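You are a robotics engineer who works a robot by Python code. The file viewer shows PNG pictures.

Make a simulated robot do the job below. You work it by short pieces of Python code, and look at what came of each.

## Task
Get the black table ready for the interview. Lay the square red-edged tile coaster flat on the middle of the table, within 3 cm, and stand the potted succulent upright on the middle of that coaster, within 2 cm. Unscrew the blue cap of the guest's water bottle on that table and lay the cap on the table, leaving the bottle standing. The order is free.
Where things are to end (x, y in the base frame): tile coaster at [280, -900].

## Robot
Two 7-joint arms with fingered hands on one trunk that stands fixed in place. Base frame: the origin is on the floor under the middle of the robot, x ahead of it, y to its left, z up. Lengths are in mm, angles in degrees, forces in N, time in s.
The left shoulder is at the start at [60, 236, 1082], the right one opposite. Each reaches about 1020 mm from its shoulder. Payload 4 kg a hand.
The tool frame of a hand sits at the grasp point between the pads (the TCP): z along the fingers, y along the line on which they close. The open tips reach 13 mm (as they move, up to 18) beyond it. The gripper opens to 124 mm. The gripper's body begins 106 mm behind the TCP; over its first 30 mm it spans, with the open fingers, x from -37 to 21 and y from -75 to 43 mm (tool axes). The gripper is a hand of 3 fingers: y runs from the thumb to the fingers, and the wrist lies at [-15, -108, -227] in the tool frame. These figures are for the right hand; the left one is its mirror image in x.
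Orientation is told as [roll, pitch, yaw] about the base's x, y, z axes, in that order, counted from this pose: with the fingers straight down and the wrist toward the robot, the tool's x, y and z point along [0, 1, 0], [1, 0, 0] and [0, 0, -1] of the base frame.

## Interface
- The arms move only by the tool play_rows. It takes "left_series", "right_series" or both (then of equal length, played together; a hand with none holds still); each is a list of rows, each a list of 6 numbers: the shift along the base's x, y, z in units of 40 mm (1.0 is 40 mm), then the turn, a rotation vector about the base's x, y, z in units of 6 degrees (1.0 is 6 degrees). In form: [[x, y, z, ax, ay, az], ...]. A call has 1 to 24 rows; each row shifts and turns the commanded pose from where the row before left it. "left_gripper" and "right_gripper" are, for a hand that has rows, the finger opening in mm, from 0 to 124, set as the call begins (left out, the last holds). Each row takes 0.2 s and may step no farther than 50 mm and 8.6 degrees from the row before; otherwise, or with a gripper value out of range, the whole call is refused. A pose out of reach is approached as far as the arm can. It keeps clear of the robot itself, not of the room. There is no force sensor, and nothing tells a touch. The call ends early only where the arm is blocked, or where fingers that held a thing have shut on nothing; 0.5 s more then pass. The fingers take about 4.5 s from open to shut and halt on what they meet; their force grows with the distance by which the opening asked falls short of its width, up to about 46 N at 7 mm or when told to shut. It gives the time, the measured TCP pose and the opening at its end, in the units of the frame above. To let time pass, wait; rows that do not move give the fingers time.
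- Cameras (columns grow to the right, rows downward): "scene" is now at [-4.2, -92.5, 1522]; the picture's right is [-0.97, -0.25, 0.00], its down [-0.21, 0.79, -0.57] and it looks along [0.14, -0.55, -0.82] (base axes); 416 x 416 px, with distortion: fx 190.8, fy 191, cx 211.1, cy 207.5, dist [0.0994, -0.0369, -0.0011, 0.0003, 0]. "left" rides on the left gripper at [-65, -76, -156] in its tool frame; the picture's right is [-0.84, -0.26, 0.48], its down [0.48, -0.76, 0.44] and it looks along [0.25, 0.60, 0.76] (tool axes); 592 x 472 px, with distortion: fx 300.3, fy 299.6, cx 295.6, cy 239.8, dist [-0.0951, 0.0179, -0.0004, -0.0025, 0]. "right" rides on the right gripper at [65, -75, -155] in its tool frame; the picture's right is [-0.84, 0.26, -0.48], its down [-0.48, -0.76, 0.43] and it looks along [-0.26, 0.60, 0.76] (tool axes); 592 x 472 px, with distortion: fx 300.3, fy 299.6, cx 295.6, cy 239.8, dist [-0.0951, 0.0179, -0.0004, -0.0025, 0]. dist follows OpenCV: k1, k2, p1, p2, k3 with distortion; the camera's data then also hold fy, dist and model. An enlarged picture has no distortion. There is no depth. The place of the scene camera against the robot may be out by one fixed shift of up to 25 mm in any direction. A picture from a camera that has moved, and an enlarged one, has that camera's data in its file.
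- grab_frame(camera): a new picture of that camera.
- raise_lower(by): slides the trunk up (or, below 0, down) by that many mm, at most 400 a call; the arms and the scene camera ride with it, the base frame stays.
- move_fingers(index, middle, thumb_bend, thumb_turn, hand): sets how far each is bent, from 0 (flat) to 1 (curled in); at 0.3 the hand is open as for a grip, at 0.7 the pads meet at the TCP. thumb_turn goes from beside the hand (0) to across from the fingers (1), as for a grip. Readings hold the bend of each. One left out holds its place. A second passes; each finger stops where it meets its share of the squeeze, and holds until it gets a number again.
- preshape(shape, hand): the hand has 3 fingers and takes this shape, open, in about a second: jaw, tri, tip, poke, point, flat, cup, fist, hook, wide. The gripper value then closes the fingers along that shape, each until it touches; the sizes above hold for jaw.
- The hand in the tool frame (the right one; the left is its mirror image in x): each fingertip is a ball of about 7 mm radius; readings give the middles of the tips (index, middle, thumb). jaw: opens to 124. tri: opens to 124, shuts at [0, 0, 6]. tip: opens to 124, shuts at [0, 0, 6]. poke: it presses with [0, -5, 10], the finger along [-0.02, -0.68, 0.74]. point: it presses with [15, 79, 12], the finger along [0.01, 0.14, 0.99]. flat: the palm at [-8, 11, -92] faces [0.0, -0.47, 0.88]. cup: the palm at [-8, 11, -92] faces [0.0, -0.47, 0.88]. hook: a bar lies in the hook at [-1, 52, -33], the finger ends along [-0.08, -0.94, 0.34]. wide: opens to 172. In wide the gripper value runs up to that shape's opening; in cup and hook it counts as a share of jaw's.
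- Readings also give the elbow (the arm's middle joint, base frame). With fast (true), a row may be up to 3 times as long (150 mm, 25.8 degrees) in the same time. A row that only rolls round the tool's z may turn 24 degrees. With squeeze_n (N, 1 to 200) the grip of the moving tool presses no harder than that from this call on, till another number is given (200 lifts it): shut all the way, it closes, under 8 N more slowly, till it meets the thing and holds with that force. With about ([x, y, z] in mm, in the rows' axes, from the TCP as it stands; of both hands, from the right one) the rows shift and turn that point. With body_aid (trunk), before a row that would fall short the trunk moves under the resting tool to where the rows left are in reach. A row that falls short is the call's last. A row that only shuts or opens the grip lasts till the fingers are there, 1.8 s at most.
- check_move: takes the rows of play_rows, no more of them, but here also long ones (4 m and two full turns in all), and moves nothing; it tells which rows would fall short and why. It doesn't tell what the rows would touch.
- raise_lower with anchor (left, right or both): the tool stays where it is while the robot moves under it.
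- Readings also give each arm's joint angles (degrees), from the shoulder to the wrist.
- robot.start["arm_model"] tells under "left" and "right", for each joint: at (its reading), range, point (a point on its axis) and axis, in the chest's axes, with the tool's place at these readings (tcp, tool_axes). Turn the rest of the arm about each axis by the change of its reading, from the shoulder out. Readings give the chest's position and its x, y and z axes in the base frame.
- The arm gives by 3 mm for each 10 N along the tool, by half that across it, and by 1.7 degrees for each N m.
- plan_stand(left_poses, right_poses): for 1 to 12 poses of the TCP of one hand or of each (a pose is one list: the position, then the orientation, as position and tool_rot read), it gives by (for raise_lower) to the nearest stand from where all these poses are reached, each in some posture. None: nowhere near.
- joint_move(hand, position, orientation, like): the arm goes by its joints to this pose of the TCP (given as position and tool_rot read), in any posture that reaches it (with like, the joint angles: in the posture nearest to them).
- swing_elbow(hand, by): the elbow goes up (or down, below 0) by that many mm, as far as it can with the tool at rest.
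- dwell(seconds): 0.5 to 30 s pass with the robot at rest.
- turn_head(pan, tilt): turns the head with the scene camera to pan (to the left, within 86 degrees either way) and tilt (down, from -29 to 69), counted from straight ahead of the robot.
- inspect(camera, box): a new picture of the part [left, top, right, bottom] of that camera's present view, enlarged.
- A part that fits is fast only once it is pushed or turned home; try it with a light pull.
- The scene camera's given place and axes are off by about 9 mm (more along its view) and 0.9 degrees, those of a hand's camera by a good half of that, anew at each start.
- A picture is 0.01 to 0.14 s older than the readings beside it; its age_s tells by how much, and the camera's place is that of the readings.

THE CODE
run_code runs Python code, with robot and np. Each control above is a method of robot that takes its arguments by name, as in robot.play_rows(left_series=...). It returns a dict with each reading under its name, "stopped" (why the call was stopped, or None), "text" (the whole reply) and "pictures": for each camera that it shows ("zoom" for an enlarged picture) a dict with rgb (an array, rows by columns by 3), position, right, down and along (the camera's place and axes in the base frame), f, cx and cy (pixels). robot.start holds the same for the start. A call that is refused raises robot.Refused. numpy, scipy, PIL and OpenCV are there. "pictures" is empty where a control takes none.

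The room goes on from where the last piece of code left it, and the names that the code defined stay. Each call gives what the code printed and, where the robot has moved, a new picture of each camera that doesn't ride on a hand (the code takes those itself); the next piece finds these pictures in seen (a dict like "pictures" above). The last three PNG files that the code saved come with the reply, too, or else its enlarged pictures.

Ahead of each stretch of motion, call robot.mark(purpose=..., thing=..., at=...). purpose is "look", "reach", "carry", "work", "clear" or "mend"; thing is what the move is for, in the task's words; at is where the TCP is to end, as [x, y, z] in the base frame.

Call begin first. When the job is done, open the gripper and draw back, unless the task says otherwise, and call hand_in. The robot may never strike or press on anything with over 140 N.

Request:
begin()

```text
The code runs in /workdir/runs/start0.
time_s: 0.0
left_position: [653.4, -89.0, 1126.0]
left_tool_rot: [0.1, 0.0, 0.0]
left_opening: 123.5
left_shape: jaw
left_bend: [0.3, 0.3, 0.3, 0.98]
left_fingertips: [[-7.9, 68.9, 4.9], [8.6, 68.6, 5.7], [-0.1, -68.9, 1.9]]
left_joint angles: [-43.3, 37.3, -7.6, 81.4, -43.5, 49.0, 56.9]
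left_elbow: [261.1, 165.4, 1423.7]
right_position: [432.4, -448.8, 1085.7]
right_tool_rot: [0.1, 0.1, 0.0]
right_opening: 123.9
right_shape: jaw
right_bend: [0.3, 0.3, 0.3, 0.98]
right_fingertips: [[7.9, 69.4, 4.5], [-9.4, 69.8, 5.0], [-0.3, -68.8, 2.3]]
right_joint angles: [6.0, -15.8, -17.0, 126.3, -10.3, 27.7, -23.6]
right_elbow: [-14.8, -375.4, 1446.3]
trunk travel left (down, up): [-445.0, 145.0]
chest position: [1.3, -1.3, 1082.8]
chest axes: [[1.0, -0.0004, -0.0013], [0.0004, 1.0, 0.0011], [0.0013, -0.0011, 1.0]]
head pan, tilt: [-75.3, 54.9]
at 0 s; pictures: scene
```

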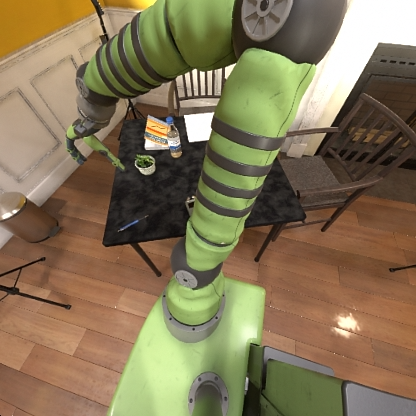

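```python
from PIL import Image
import cv2, json
print(robot.start.keys())
print(robot.start['arm_model'])
def save(p,name,scale=1):
    im=Image.fromarray(np.asarray(p['rgb']).astype(np.uint8))
    if scale!=1: im=im.resize((int(im.width*scale),int(im.height*scale)),Image.LANCZOS)
    im.save(name)
def meta(p): return {k:v for k,v in p.items() if k!='rgb'}
s=robot.grab_frame(camera='scene')['pictures']['scene']; print(meta(s)); save(s,'scene.png',2.5)
r=robot.grab_frame(camera='right')['pictures']['right']; print(meta(r)); save(r,'right.png',1.5)
l=robot.grab_frame(camera='left')['pictures']['left']; print(meta(l)); save(l,'left.png',1.5)
S0,R0,L0=s,r,l
```

```text
dict_keys(['stopped', 'text', 'time_s', 'left_position', 'left_tool_rot', 'left_opening', 'left_shape', 'left_bend', 'left_fingertips', 'left_joint angles', 'left_elbow', 'right_position', 'right_tool_rot', 'right_opening', 'right_shape', 'right_bend', 'right_fingertips', 'right_joint angles', 'right_elbow', 'trunk travel left (down, up)', 'chest position', 'chest axes', 'head pan, tilt', 'pictures', 'arm_model'])
{'left': {'at': [-43.26, 37.35, -7.62, 81.4, -43.46, 49.05, 56.94], 'range': [[-129.0, 129.0], [-84.0, 118.0], [-147.0, 147.0], [2.0, 147.0], [-164.0, 164.0], [-115.0, 115.0], [-172.0, 172.0]], 'point': [[58.8, 177.6, -161.5], [58.6, 236.8, 0.1], [111.1, 222.9, 106.3], [259.9, 165.9, 337.8], [359.1, 89.7, 342.3], [541.9, -70.4, 273.2], [584.1, -70.5, 217.4]], 'axis': [[-0.0012, 0.344, 0.939], [0.6857, 0.6838, -0.2496], [-0.4406, 0.1169, -0.8901], [0.6028, 0.7733, -0.1968], [-0.7237, 0.6337, 0.2734], [0.6687, 0.5459, 0.5048], [-0.6032, 0.0013, 0.7976]], 'slides': [False, False, False, False, False, False, False], 'tcp': [649.9, -85.8, 46.7], 'tool_axes': [[0.0004, 1.0, -0.0014], [1.0, -0.0004, 0.0017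], [0.0017, -0.0014, -1.0]]}, 'right': {'at': [6.02, -15.84, -17.02, 126.31, -10.34, 27.7, -23.57], 'range': [[-129.0, 129.0], [-84.0, 118.0], [-147.0, 147.0], [2.0, 147.0], [-164.0, 164.0], [-115.0, 115.0], [-172.0, 172.0]], 'point': [[58.8, -175.5, -161.1], [58.6, -234.3, 0.6], [26.1, -270.4, 109.6], [-15.1, -372.2, 368.3], [100.7, -414.5, 346.5], [321.4, -461.6, 233.0], [363.6, -461.7, 177.2]], 'axis': [[0.0012, 0.3418, -0.9398], [0.1045, 0.9346, 0.3401], [-0.2726, -0.3019, 0.9135], [0.3799, 0.8386, 0.3905], [0.8738, -0.1866, -0.4491], [0.3192, 0.9168, 0.2399], [0.603, -0.0012, -0.7977]], 'slides': [False, False, False, False, False, False, False], 'tcp': [429.3, -446.9, 6.5], 'tool_axes': [[0.0002, 1.0, -0.0013], [1.0, -0.0002, 0.0015], [0.0015, -0.0013, -1.0]]}}
{'position': array([  -4.2,  -92.5, 1522. ]), 'right': array([-0.9674, -0.2534,  0.001 ]), 'down': array([-0.2082,  0.7925, -0.5732]), 'along': array([ 0.1445, -0.5547, -0.8194]), 'f': 190.8, 'cx': 211.1, 'cy': 207.5, 'fy': 191.0, 'dist': array([ 0.0994, -0.0369, -0.0011,  0.0003,  0.    ]), 'model': 'radial', 'age_s': 0.028}
{'position': array([ 356.9, -384.6, 1242.7]), 'right': array([ 0.257 , -0.8383,  0.4807]), 'down': array([-0.7607, -0.4823, -0.4345]), 'along': array([ 0.5961, -0.2539, -0.7616]), 'f': 300.3, 'cx': 295.6, 'cy': 239.8, 'fy': 299.6, 'dist': array([-0.0951,  0.0179, -0.0004, -0.0025,  0.    ]), 'model': 'radial', 'age_s': 0.032}
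{'position': array([ 577. , -155. , 1282.5]), 'right': array([-0.2552, -0.8366, -0.4848]), 'down': array([-0.7605,  0.4833, -0.4338]), 'along': array([ 0.5972,  0.2579, -0.7595]), 'f': 300.3, 'cx': 295.6, 'cy': 239.8, 'fy': 299.6, 'dist': array([-0.0951,  0.0179, -0.0004, -0.0025,  0.    ]), 'model': 'radial', 'age_s': 0.033}
at 0 s; pictures: scene.png, right.png, left.png
```

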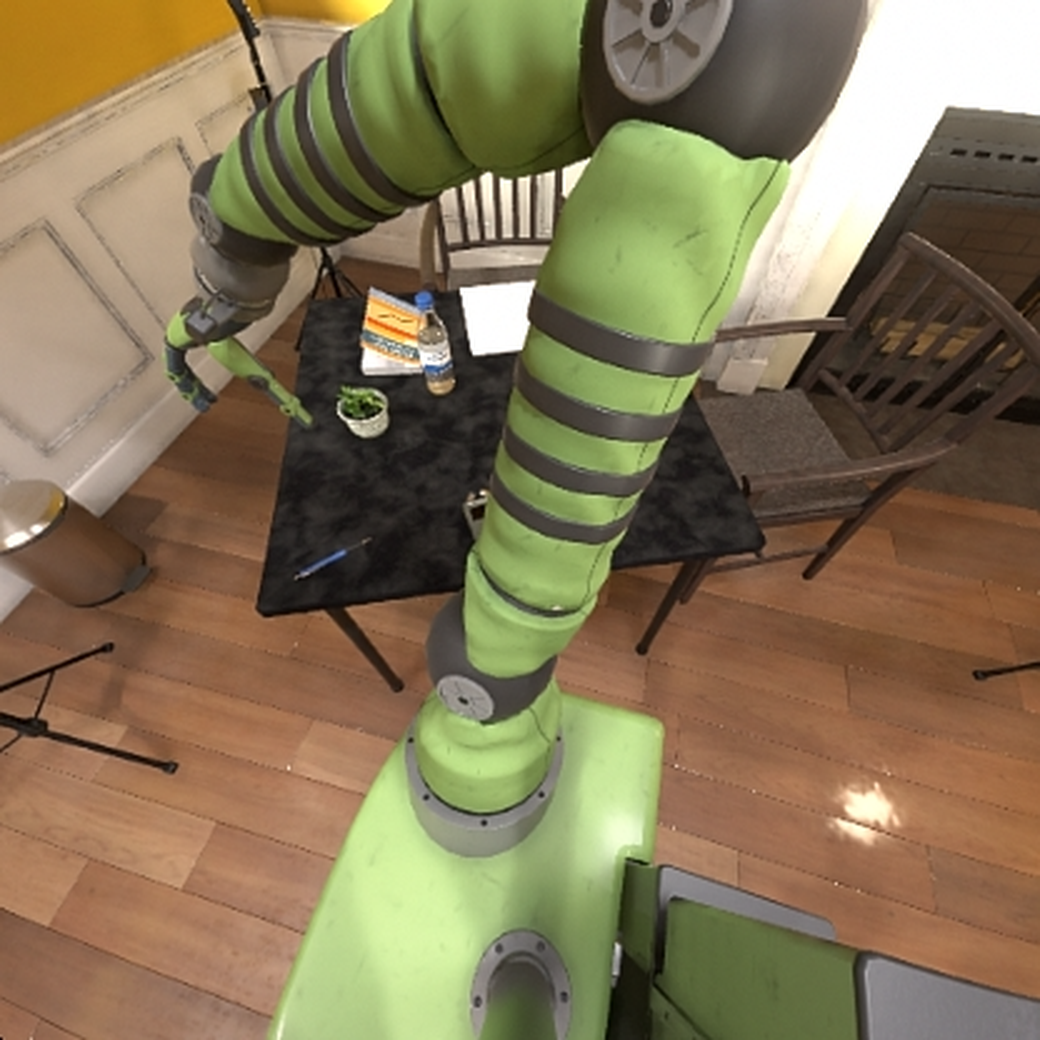

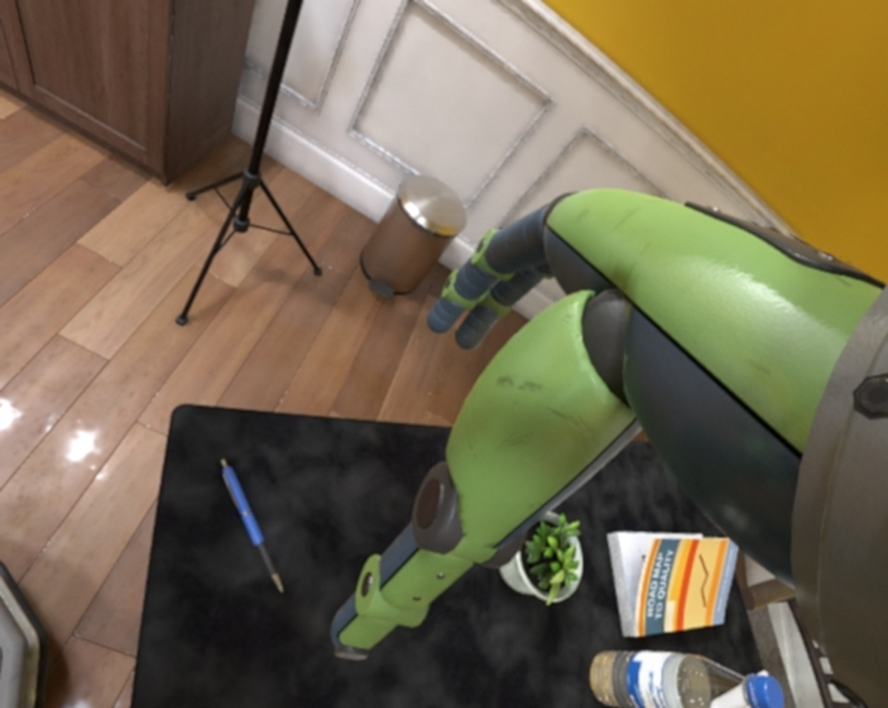

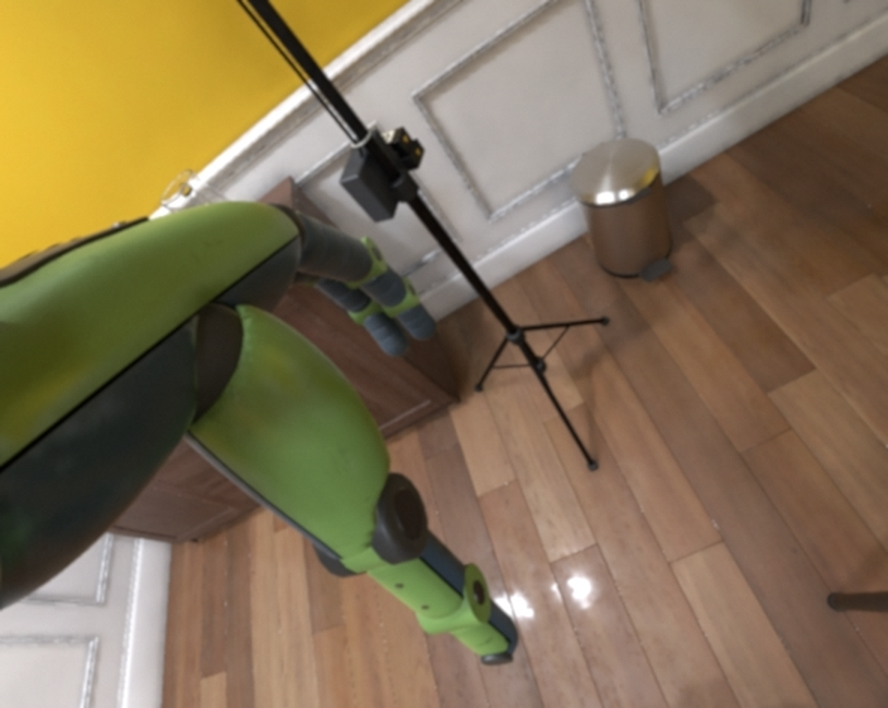

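```python
def zoom(cam,box,name):
    z=robot.inspect(camera=cam,box=box)['pictures']['zoom']; save(z,name); return z
z1=zoom('scene',[160,170,230,240],'z1.png'); print(z1['rgb'].shape, meta(z1))
z2=zoom('scene',[125,105,205,185],'z2.png')
z3=zoom('scene',[90,80,320,310],'z3.png')
```

```text
(416, 416, 3) {'position': array([  -4.2,  -92.5, 1522. ]), 'right': array([-0.9674, -0.2534,  0.001 ]), 'down': array([-0.2082,  0.7925, -0.5732]), 'along': array([ 0.1445, -0.5547, -0.8194]), 'f': 1139.0, 'cx': 303.1, 'cy': 222.7, 'age_s': 0.028}
at 0 s; pictures: z1.png, z2.png, z3.png
```

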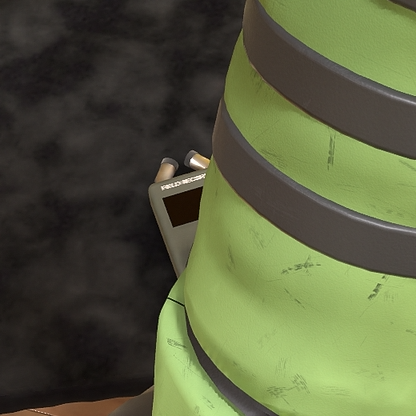

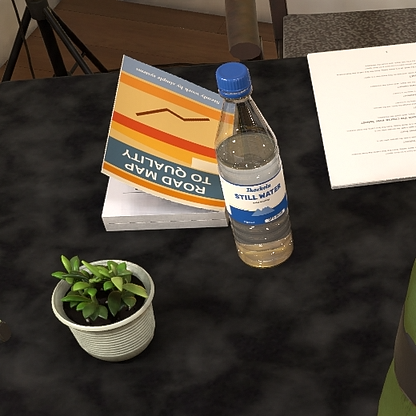

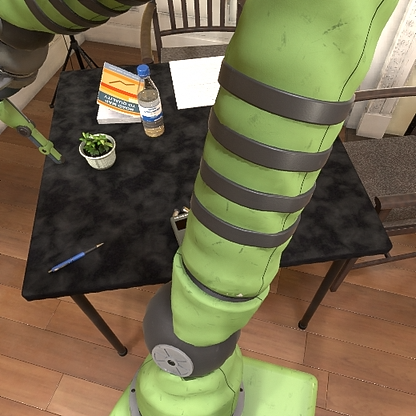

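```python
from scipy.spatial.transform import Rotation as Rot
np.set_printoptions(precision=1,suppress=True)
def ray(p,u,v):
    f=p['f']; fy=p.get('fy',f)
    if 'dist' in p and p['dist'] is not None:
        K=np.array([[f,0,p['cx']],[0,fy,p['cy']],[0,0,1.]])
        x,y=cv2.undistortPointsIter(np.array([[[u,v]]],float),K,np.array(p['dist'],float),None,None,(cv2.TERM_CRITERIA_COUNT|cv2.TERM_CRITERIA_EPS,100,1e-9))[0,0]
    else: x=(u-p['cx'])/f; y=(v-p['cy'])/fy
    d=x*np.array(p['right'])+y*np.array(p['down'])+np.array(p['along'])
    return np.array(p['position'],float), d/np.linalg.norm(d)
def onz(p,u,v,z):
    o,d=ray(p,u,v); return o+d*(z-o[2])/d[2]
def tri(*obs):
    A=np.zeros((3,3)); b=np.zeros(3); rs=[ray(*o) for o in obs]
    for o,d in rs:
        M=np.eye(3)-np.outer(d,d); A+=M; b+=M@o
    X=np.linalg.solve(A,b)
    return X,[round(float(np.linalg.norm(np.cross(X-o,d))),1) for o,d in rs]
def proj(p,X):
    X=np.atleast_2d(np.array(X,float))-np.array(p['position'])
    z=X@np.array(p['along']); x=X@np.array(p['right'])/z; y=X@np.array(p['down'])/z
    if 'dist' in p and p['dist'] is not None:
        k1,k2,p1,p2,k3=p['dist']; r2=x*x+y*y; c=1+k1*r2+k2*r2**2+k3*r2**3
        x,y=x*c+2*p1*x*y+p2*(r2+2*x*x), y*c+p1*(r2+2*y*y)+2*p2*x*y
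    return np.stack([p['f']*x+p['cx'],p.get('fy',p['f'])*y+p['cy']],1)
print('pen top',tri((S0,296/2.5,578/2.5),(R0,223/1.5,460/1.5)))
print('pen tip',tri((S0,371/2.5,539/2.5),(R0,282/1.5,592/1.5)))
print('corner',tri((S0,257/2.5,609/2.5),(R0,173/1.5,405/1.5)))
print('cap',tri((z2,232,72),(R0,768/1.5,692/1.5)))
print('book corner',tri((z2,124,55),(R0,738/1.5,538/1.5)))
print('book corner',tri((z2,102,216),(R0,617/1.5,532/1.5)))
zr1=zoom('right',[310,320,420,420],'z1.png');zr2=zoom('right',[380,350,540,472],'z2.png')
zl=zoom('left',[60,70,240,220],'z3.png')
```

```text
pen top (array([ 471.9, -365.1,  797. ]), [4.5, 4.5])
pen tip (array([ 389. , -467.1,  791.9]), [6.1, 6.1])
corner (array([ 497.4, -300.6,  801. ]), [3.0, 3.0])
cap (array([ 433.7, -938. ,  953.9]), [15.6, 15.6])
book corner (array([  705. , -1179.5,   796.2]), [17.1, 17.1])
book corner (array([ 598.6, -874.7,  798.1]), [16.5, 16.5])
at 0 s; pictures: z1.png, z2.png, z3.png
```

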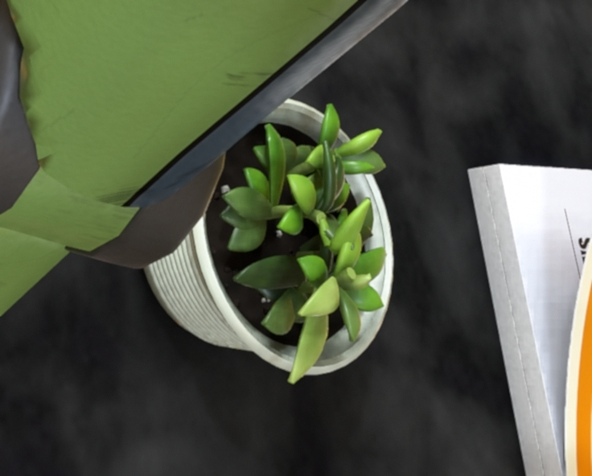

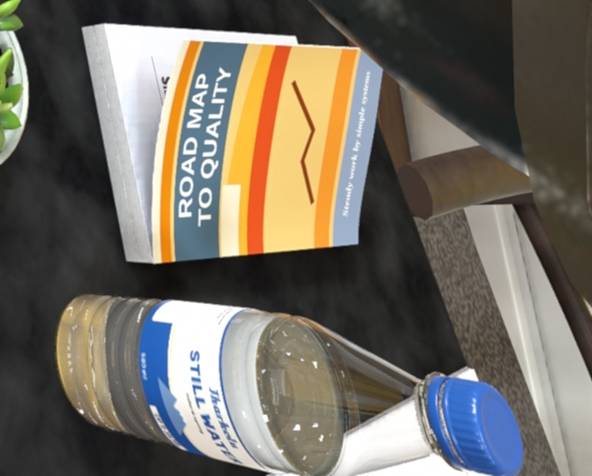

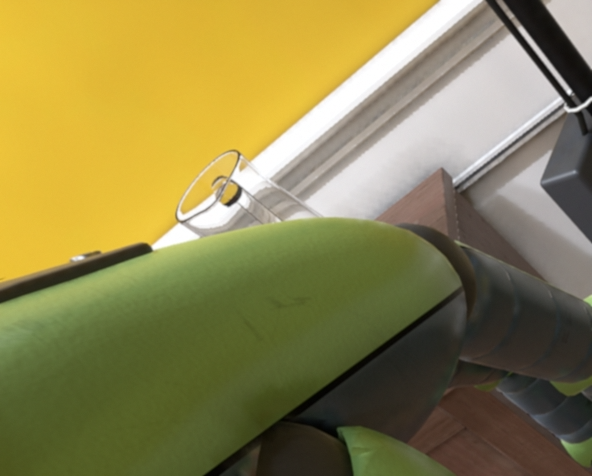

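```python
for z in (700,720,740,760,780):
    print(z,[onz(S0,*c,z)[:2] for c in [(257/2.5,609/2.5),(765/2.5,541/2.5),(311/2.5,300/2.5)]], onz(R0,173/1.5,405/1.5,z)[:2])
R_BASE=np.array([[0,1,0],[1,0,0],[0,0,-1.]]).T
def Rm(rpy): return Rot.from_euler('xyz',rpy,degrees=True).as_matrix()@R_BASE
def rpy(R): return Rot.from_matrix(R@R_BASE.T).as_euler('xyz',degrees=True)
st=robot.start
tips=np.array(st['right_position'])+np.array(st['right_fingertips'])@Rm(st['right_tool_rot']).T
print(tips, proj(S0,tips)*2.5, proj(R0,tips)*1.5)
z4=zoom('scene',[60,110,135,185],'z1.png'); print(proj(z4,tips))
```

```text
700 [array([ 564.3, -331.4]), array([-330.8, -716.6]), array([  957.1, -1245.7])] [ 532.7 -279.1]
720 [array([ 550.5, -325.6]), array([-322.9, -701.4]), array([  933.7, -1217.6])] [ 526.2 -283. ]
740 [array([ 536.6, -319.8]), array([-314.9, -686.2]), array([  910.3, -1189.6])] [ 519.7 -286.9]
760 [array([ 522.8, -313.9]), array([-307., -671.]), array([  886.9, -1161.5])] [ 513.3 -290.8]
780 [array([ 509. , -308.1]), array([-299.1, -655.8]), array([  863.5, -1133.5])] [ 506.8 -294.7]
[[ 501.8 -440.9 1081.1]
 [ 502.2 -458.2 1080.6]
 [ 363.6 -449.1 1083.5]] [[211.1 416.9]
 [219.5 408.1]
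 [315.7 432.5]] [[457.  333.9]
 [484.9 350.7]
 [379.6 649.4]]
[[133.5 314.4]
 [151.4 294.8]
 [356.3 345.3]]
at 0 s; pictures: z1.png
```

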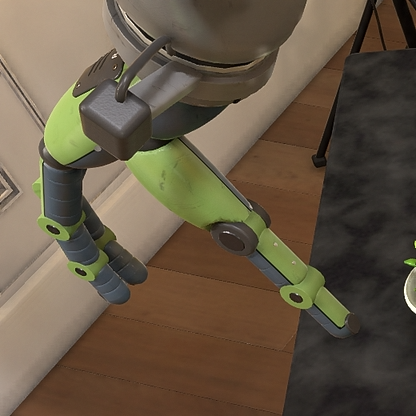

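```python
import time
def mosaic(cam,n=4,scale=None):
    p=robot.grab_frame(camera=cam)['pictures'][cam]
    H,W=p['rgb'].shape[:2]
    scale=scale or n
    F=p['f']*scale; pad=1.12 if cam!='scene' else 1.0
    MW,MH=int(W*scale*pad),int(H*scale*pad); CX,CY=MW/2,MH/2
    out=np.zeros((MH,MW,3),np.uint8)
    tw,th=W/n*1.15,H/n*1.15
    for j in range(n):
        for i in range(n):
            l=(W-tw)*i/(n-1); t=(H-th)*j/(n-1)
            z=robot.inspect(camera=cam,box=[int(l),int(t),min(W,int(l+tw)),min(H,int(t+th))])['pictures']['zoom']
            k=F/z['f']
            M=np.array([[k,0,CX-k*z['cx']],[0,k,CY-k*z['cy']]])
            w=cv2.warpAffine(np.asarray(z['rgb']).astype(np.uint8),M,(MW,MH),flags=cv2.INTER_CUBIC)
            m=cv2.warpAffine(np.full(z['rgb'].shape[:2],255,np.uint8),M,(MW,MH),flags=cv2.INTER_LINEAR)
            m=cv2.erode(m,np.ones((5,5),np.uint8))==255
            out[m]=w[m]
    return dict(rgb=out,position=np.array(p['position']),right=np.array(p['right']),down=np.array(p['down']),along=np.array(p['along']),f=F,cx=CX,cy=CY,cam=cam)
t=time.time()
MS0=mosaic('scene',5); print(time.time()-t)
MR0=mosaic('right',3); print(time.time()-t)
ML0=mosaic('left',3); print(time.time()-t)
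save(MS0,'ms0.png');save(MR0,'mr0.png');save(ML0,'ml0.png')
```

```text
10.060515642166138
15.309322357177734
20.278757095336914
at 0 s; pictures: mr0.png, ml0.png
```

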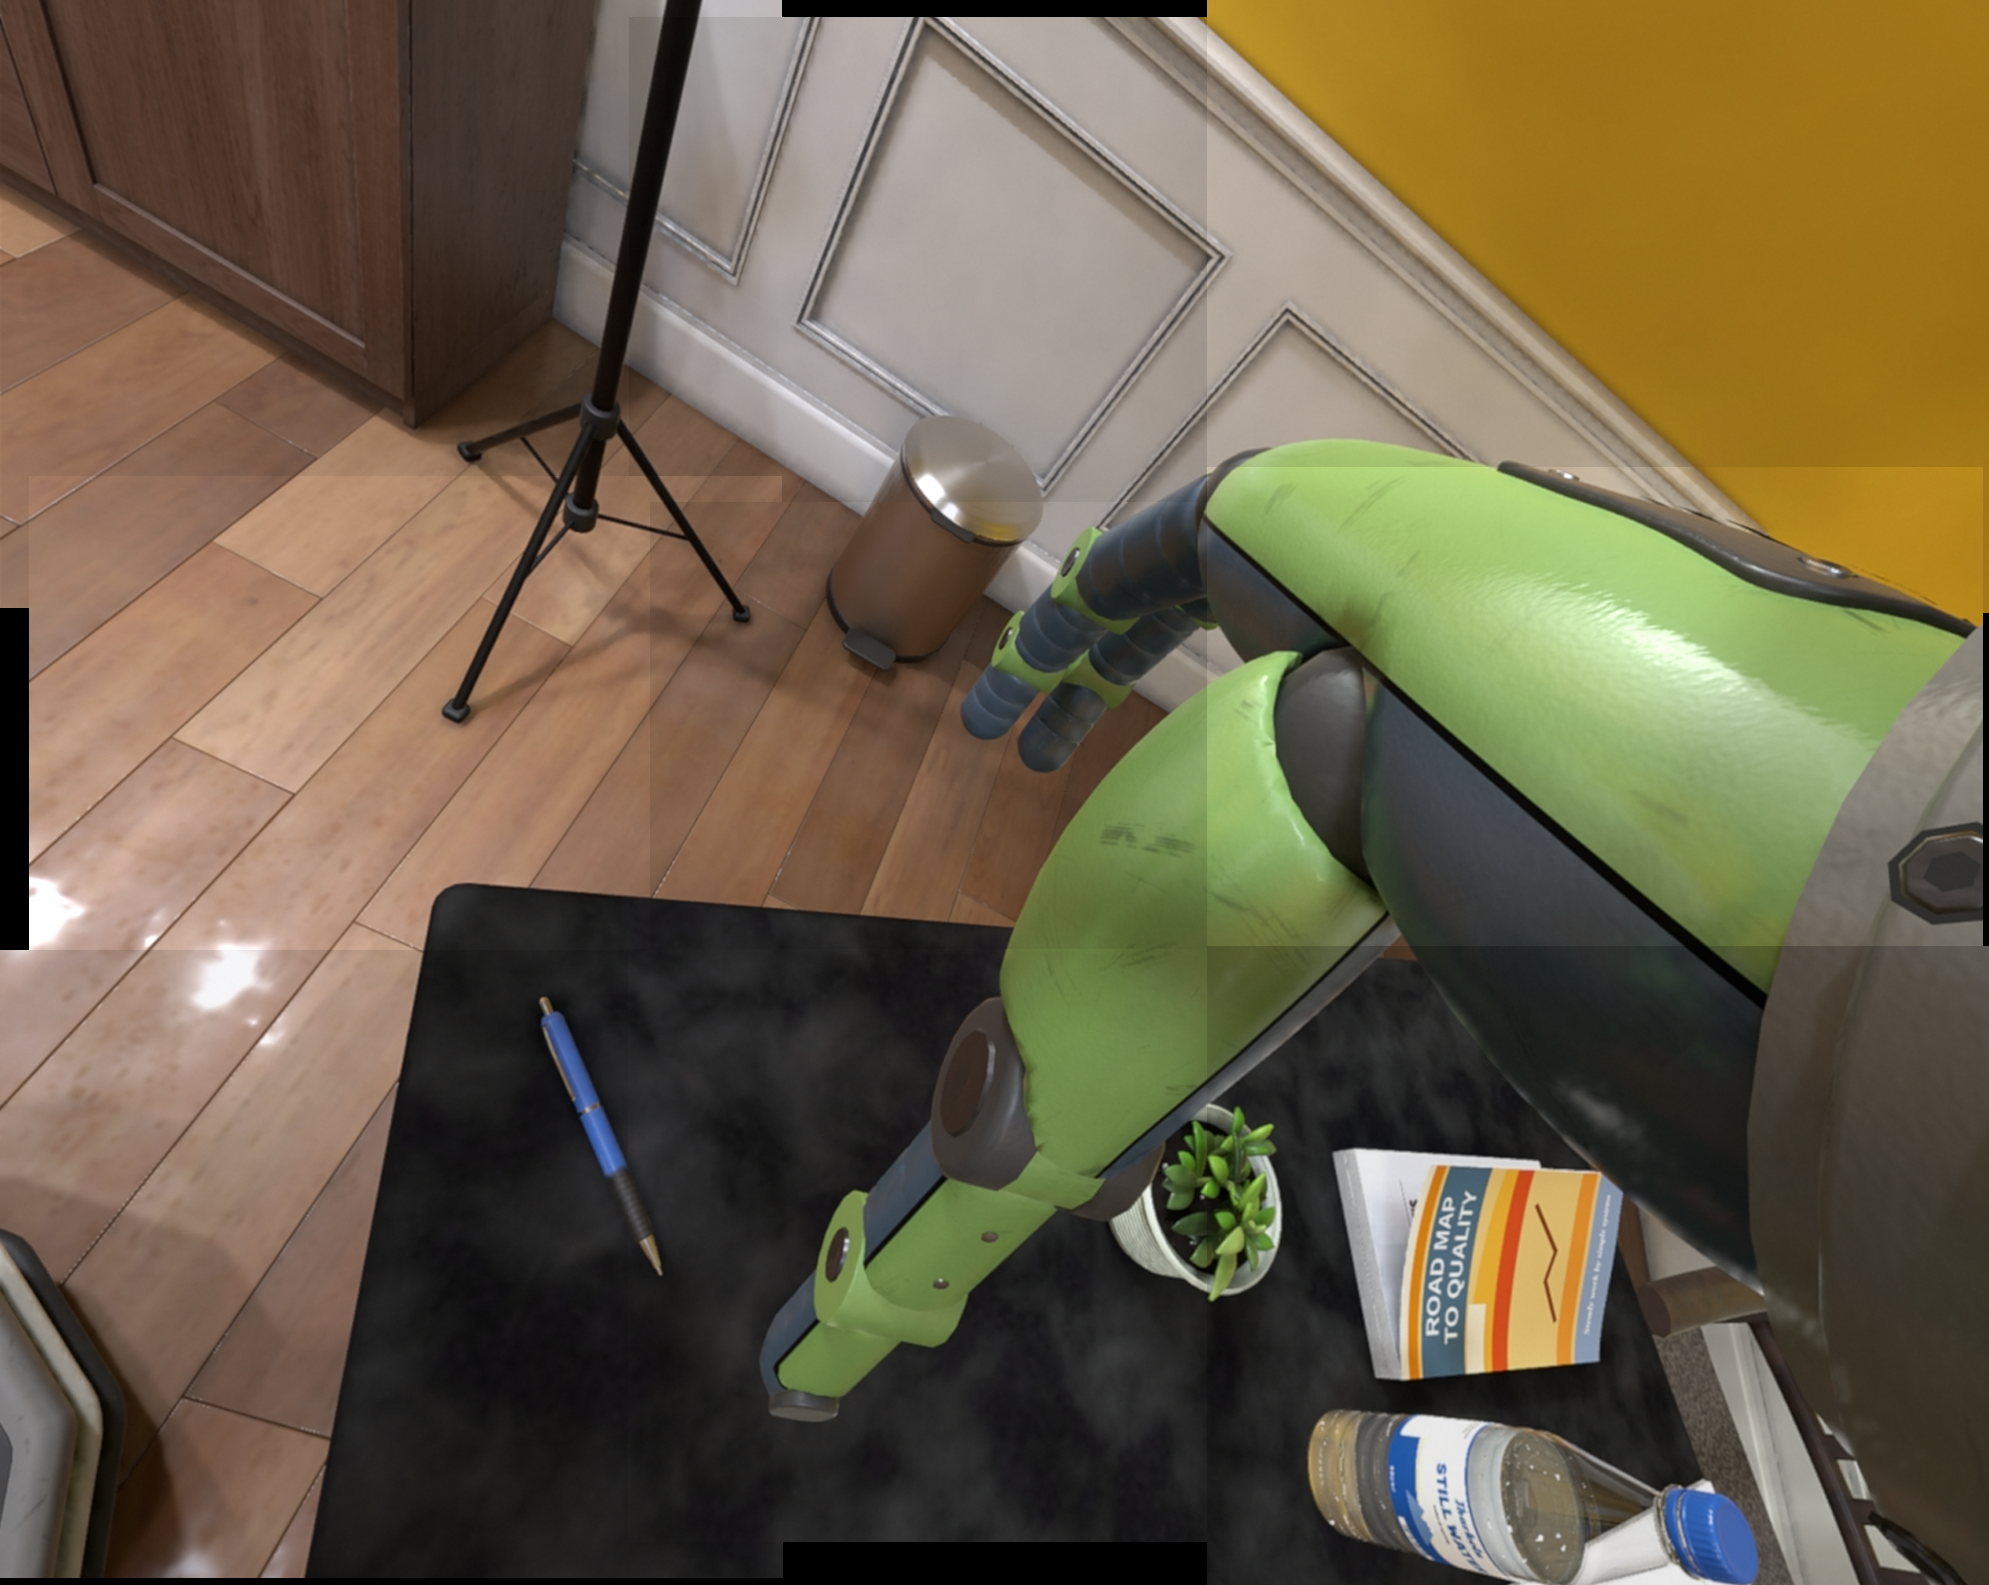

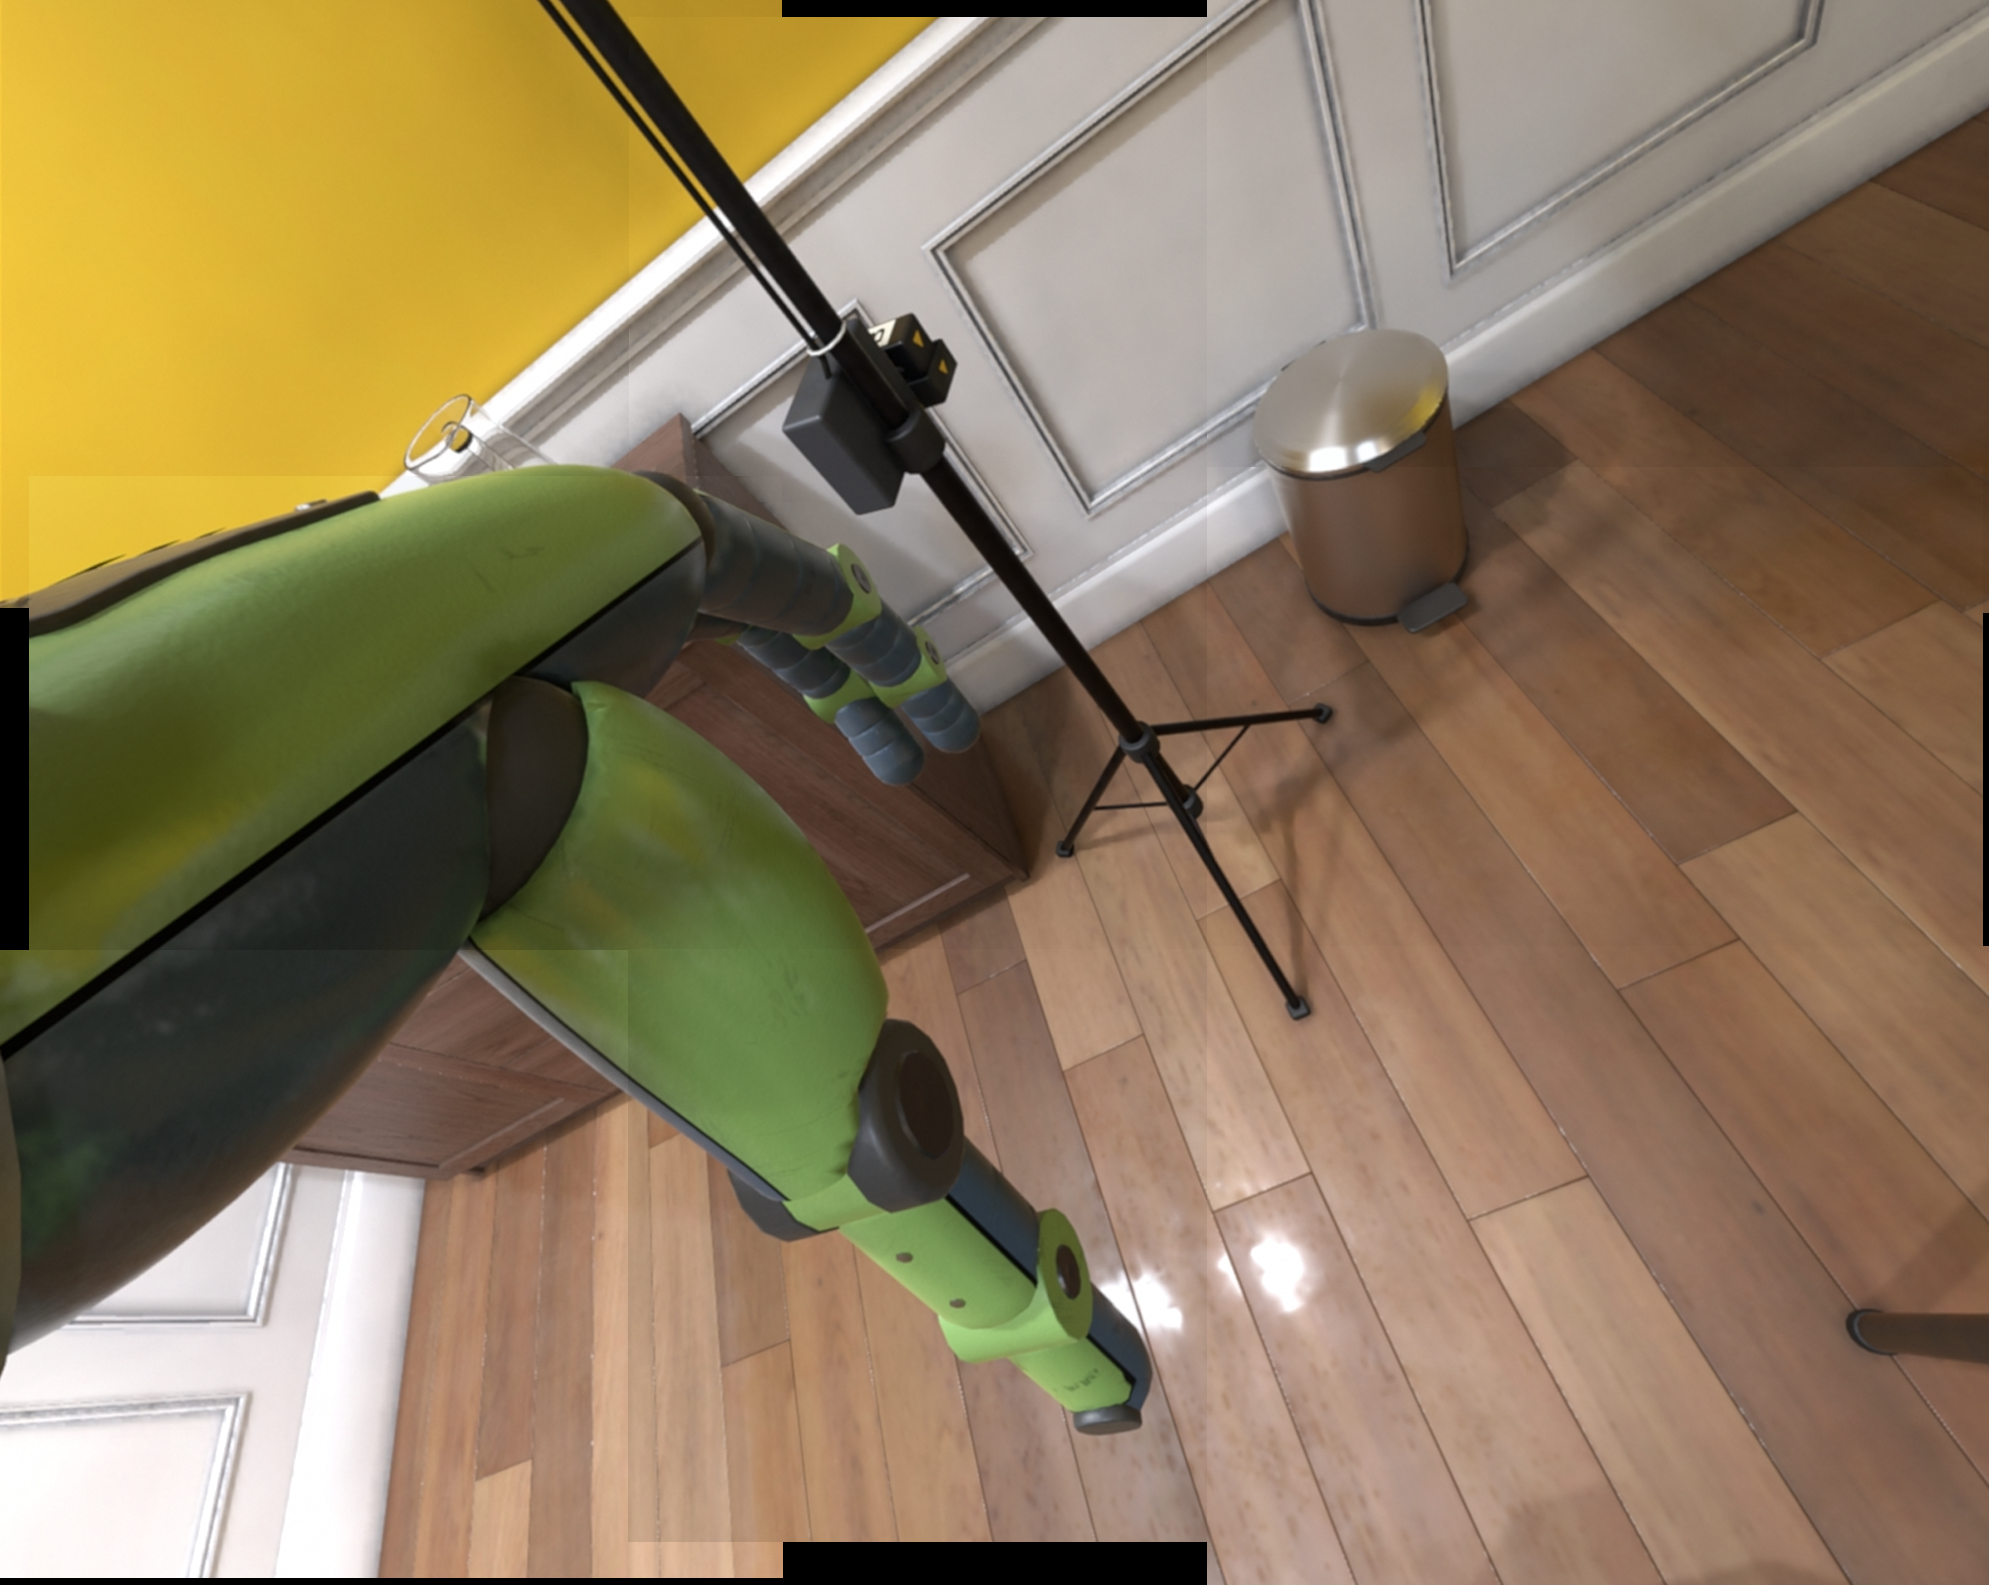

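View /workdir/runs/start0/ms0.png

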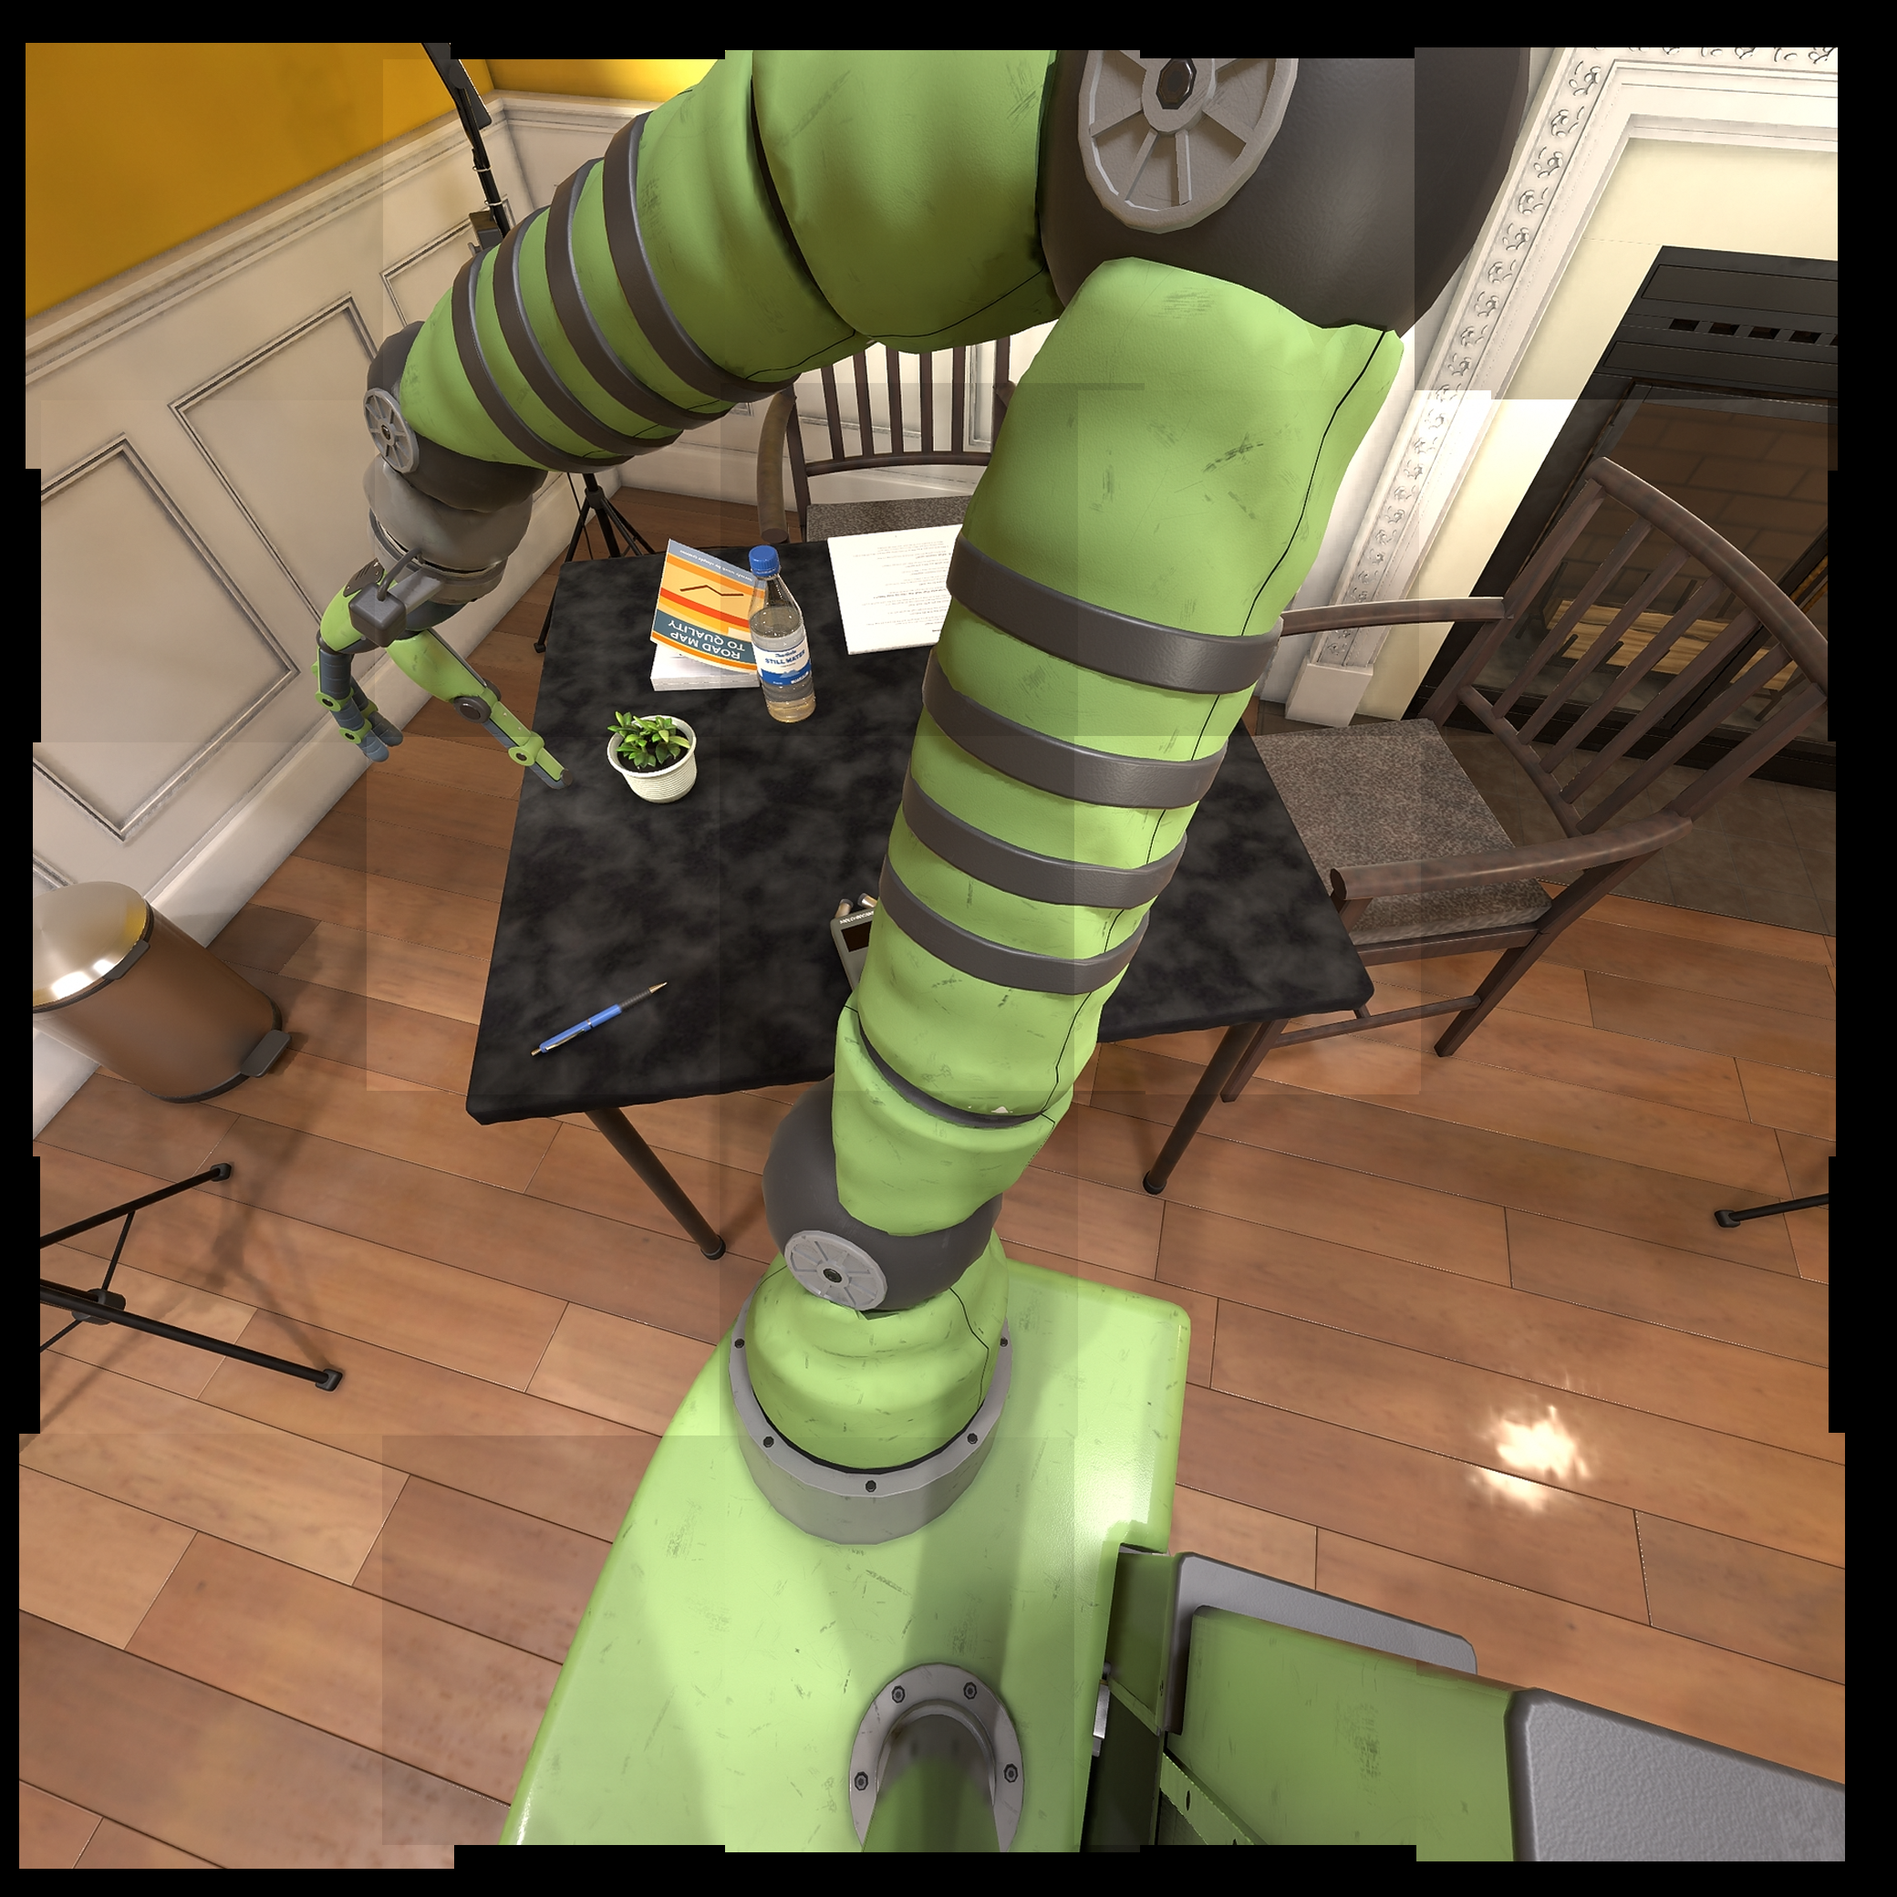

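```python
from scipy.optimize import least_squares
k=2080/1932
IM={'S0':MS0,'R0':MR0,'L0':ML0}
OBS={}
def add(name,**kw):
    for im,uv in kw.items(): OBS.setdefault(name,{})[im]=np.array(uv,float)
def s_(u,v): return (u*k,v*k)
add('f1',R0=(216,542),L0=(1065,1071),S0=s_(127,1681))
add('f2',R0=(321,598),L0=(1143,1035),S0=s_(201,1560))
add('f3',R0=(174,738),L0=(1215,1212),S0=s_(358,1614))
add('f4',R0=(294,795),L0=(1311,1172),S0=s_(417,1502))
add('f5',R0=(357,923),L0=(1470,1220),S0=s_(536,1416))
add('f6',R0=(484,598),L0=(1198,919),S0=s_(203,1424))
add('f7',R0=(571,646),L0=(1282,880),S0=s_(263,1332))
add('f8',L0=(1588,1177),S0=s_(578,1326))
add('f9',L0=(1620,990),S0=s_(533,1240))
add('f10',L0=(1738,940),S0=s_(572,1171))
add('t1',R0=(456,712),L0=(1298,1007),S0=s_(335,1405))
add('t2',R0=(741,613),L0=(1324,713),S0=s_(226,1192))
add('w1',R0=(1231,256),L0=(922,247))
add('w2',R0=(793,324),L0=(1088,518)) if False else None
add('pentop',R0=(543,998),S0=s_(542,1075))
add('pentip',R0=(661,1275),S0=s_(679,1001))
add('cov1',R0=(1433,1165),S0=s_(662,651))
add('blk1',R0=(1352,1148),S0=s_(663,690))
add('blk0',R0=(1333,1152),S0=s_(667,702))
add('cap',R0=(1729,1533),S0=s_(777,564))
del OBS['w1']
KNOWN=[]
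ltips=np.array(st['left_position'])+np.array(st['left_fingertips'])@Rm(st['left_tool_rot']).T
KNOWN+=[('R0',(988,713),tips[0],1.0),('R0',(1044,746),tips[1],1.0),('R0',(795,1365),tips[2],2.0),
 ('L0',(952,725),ltips[0],1.0),('L0',(896,757),ltips[1],1.0),('L0',(1117,1378),ltips[2],2.0),
 ('S0',s_(385,766),tips[0],1.5),('S0',s_(401,749),tips[1],1.5),('S0',s_(566,793),tips[2],2)]
CAL={'scene':np.zeros(6),'right':np.zeros(6),'left':np.zeros(6)}
def cor(p,cam=None,cal=None):
    cam=cam or p['cam']; c=(cal or CAL)[cam]
    A=np.stack([p['right'],p['down'],p['along']],1)
    U,_,Vt=np.linalg.svd(A); A=U@Vt
    B=A@Rot.from_rotvec(np.radians(c[3:])).as_matrix()
    q=dict(p); q.update(position=np.array(p['position'])+A@c[:3],right=B[:,0],down=B[:,1],along=B[:,2]); return q
def BA(verbose=True):
    global CAL,PT
    names=[n for n in OBS if len(OBS[n])>1]
    X0=[tri(*[(cor(IM[i]),*uv) for i,uv in OBS[n].items()])[0] for n in names]
    cams=['scene','right','left']
    def res(x,det=False):
        cal={c:x[6*i:6*i+6] for i,c in enumerate(cams)}; P=x[18:].reshape(-1,3)
        C={i:cor(IM[i],cal=cal) for i in IM}; r=[]; d={}
        for n,X in zip(names,P):
            for i,uv in OBS[n].items():
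                e=proj(C[i],X)[0]-uv; r+=list(e/1.5); d[(n,i)]=e
            if n[0]=='f': r.append(X[2]/2)
        for j,(i,uv,X,sg) in enumerate(KNOWN):
            e=(proj(C[i],X)[0]-uv)*np.linalg.norm(X-C[i]['position'])/C[i]['f']; r+=list(e/sg); d[('K%d'%j,i)]=e
        r+=list(cal['scene'][:3]/15)+list(cal['scene'][3:]/0.8)
        for c in cams[1:]: r+=list(cal[c][:3]/5)+list(cal[c][3:]/0.5)
        return d if det else np.array(r)
    x0=np.concatenate([CAL[c] for c in cams]+X0)
    o=least_squares(res,x0,loss='soft_l1',f_scale=2,x_scale='jac')
    CAL={c:o.x[6*i:6*i+6] for i,c in enumerate(cams)}; PT=dict(zip(names,o.x[18:].reshape(-1,3)))
    if verbose:
        for c in cams: print(c,np.round(CAL[c],2).tolist())
        d=res(o.x,True)
        for n in names: print(n,PT[n],{i:round(float(np.linalg.norm(d[(n,i)])),1) for i in OBS[n]})
        print({k_:np.round(v,1).tolist() for k_,v in d.items() if k_[0][0]=='K'})
BA()
```

```text
scene [6.88, -1.98, 8.99, -1.04, -0.25, -0.28]
right [8.8, 6.07, -0.11, -0.14, 0.02, 0.02]
left [2.82, 4.24, 4.09, -0.12, 0.07, 0.15]
f1 [1041.6  316.1   -0.8] {'R0': 1.5, 'L0': 0.9, 'S0': 2.2}
f2 [1040.1  179.5    0.3] {'R0': 0.5, 'L0': 0.5, 'S0': 0.7}
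f3 [785.8 174.8   0.1] {'R0': 0.3, 'L0': 0.5, 'S0': 0.5}
f4 [785.8  38.1  -0.1] {'R0': 1.3, 'L0': 1.1, 'S0': 0.7}
f5 [ 677.8 -107.7   -0.3] {'R0': 0.7, 'L0': 2.2, 'S0': 1.3}
f6 [1164.7   33.    -0.2] {'R0': 0.5, 'L0': 0.6, 'S0': 0.8}
f7 [1162.8 -102.6    0.8] {'R0': 1.3, 'L0': 1.7, 'S0': 1.5}
f8 [ 677.7 -241.9    0.4] {'L0': 1.2, 'S0': 1.8}
f9 [ 841.5 -382.7   -0.2] {'L0': 2.6, 'S0': 23.0}
f10 [ 841.5 -517.2   -0.2] {'L0': 2.2, 'S0': 25.1}
t1 [978.5 -41.7   8.6] {'R0': 1.2, 'L0': 0.8, 'S0': 0.9}
t2 [1363.1 -280.5   28.2] {'R0': 0.7, 'L0': 0.5, 'S0': 0.6}
pentop [ 485.3 -370.2  750.4] {'R0': 0.0, 'S0': 0.0}
pentip [ 392.7 -479.8  753.6] {'R0': 0.1, 'S0': 0.2}
cov1 [ 589.8 -897.2  832.2] {'R0': 0.2, 'S0': 0.4}
blk1 [ 609.8 -897.5  765.7] {'R0': 1.1, 'S0': 2.2}
blk0 [ 608.6 -896.2  748.9] {'R0': 0.7, 'S0': 1.4}
cap [ 424.  -918.5  959.4] {'R0': 0.0, 'S0': 0.1}
{('K0', 'R0'): [-0.5, 0.3], ('K1', 'R0'): [-0.4, 0.6], ('K2', 'R0'): [2.3, -1.7], ('K3', 'L0'): [-0.2, -0.6], ('K4', 'L0'): [0.7, 0.4], ('K5', 'L0'): [-2.1, 0.8], ('K6', 'S0'): [0.1, -0.6], ('K7', 'S0'): [-0.8, 0.2], ('K8', 'S0'): [1.7, -1.0]}
at 0 s; pictures: none, as the robot has not moved
```

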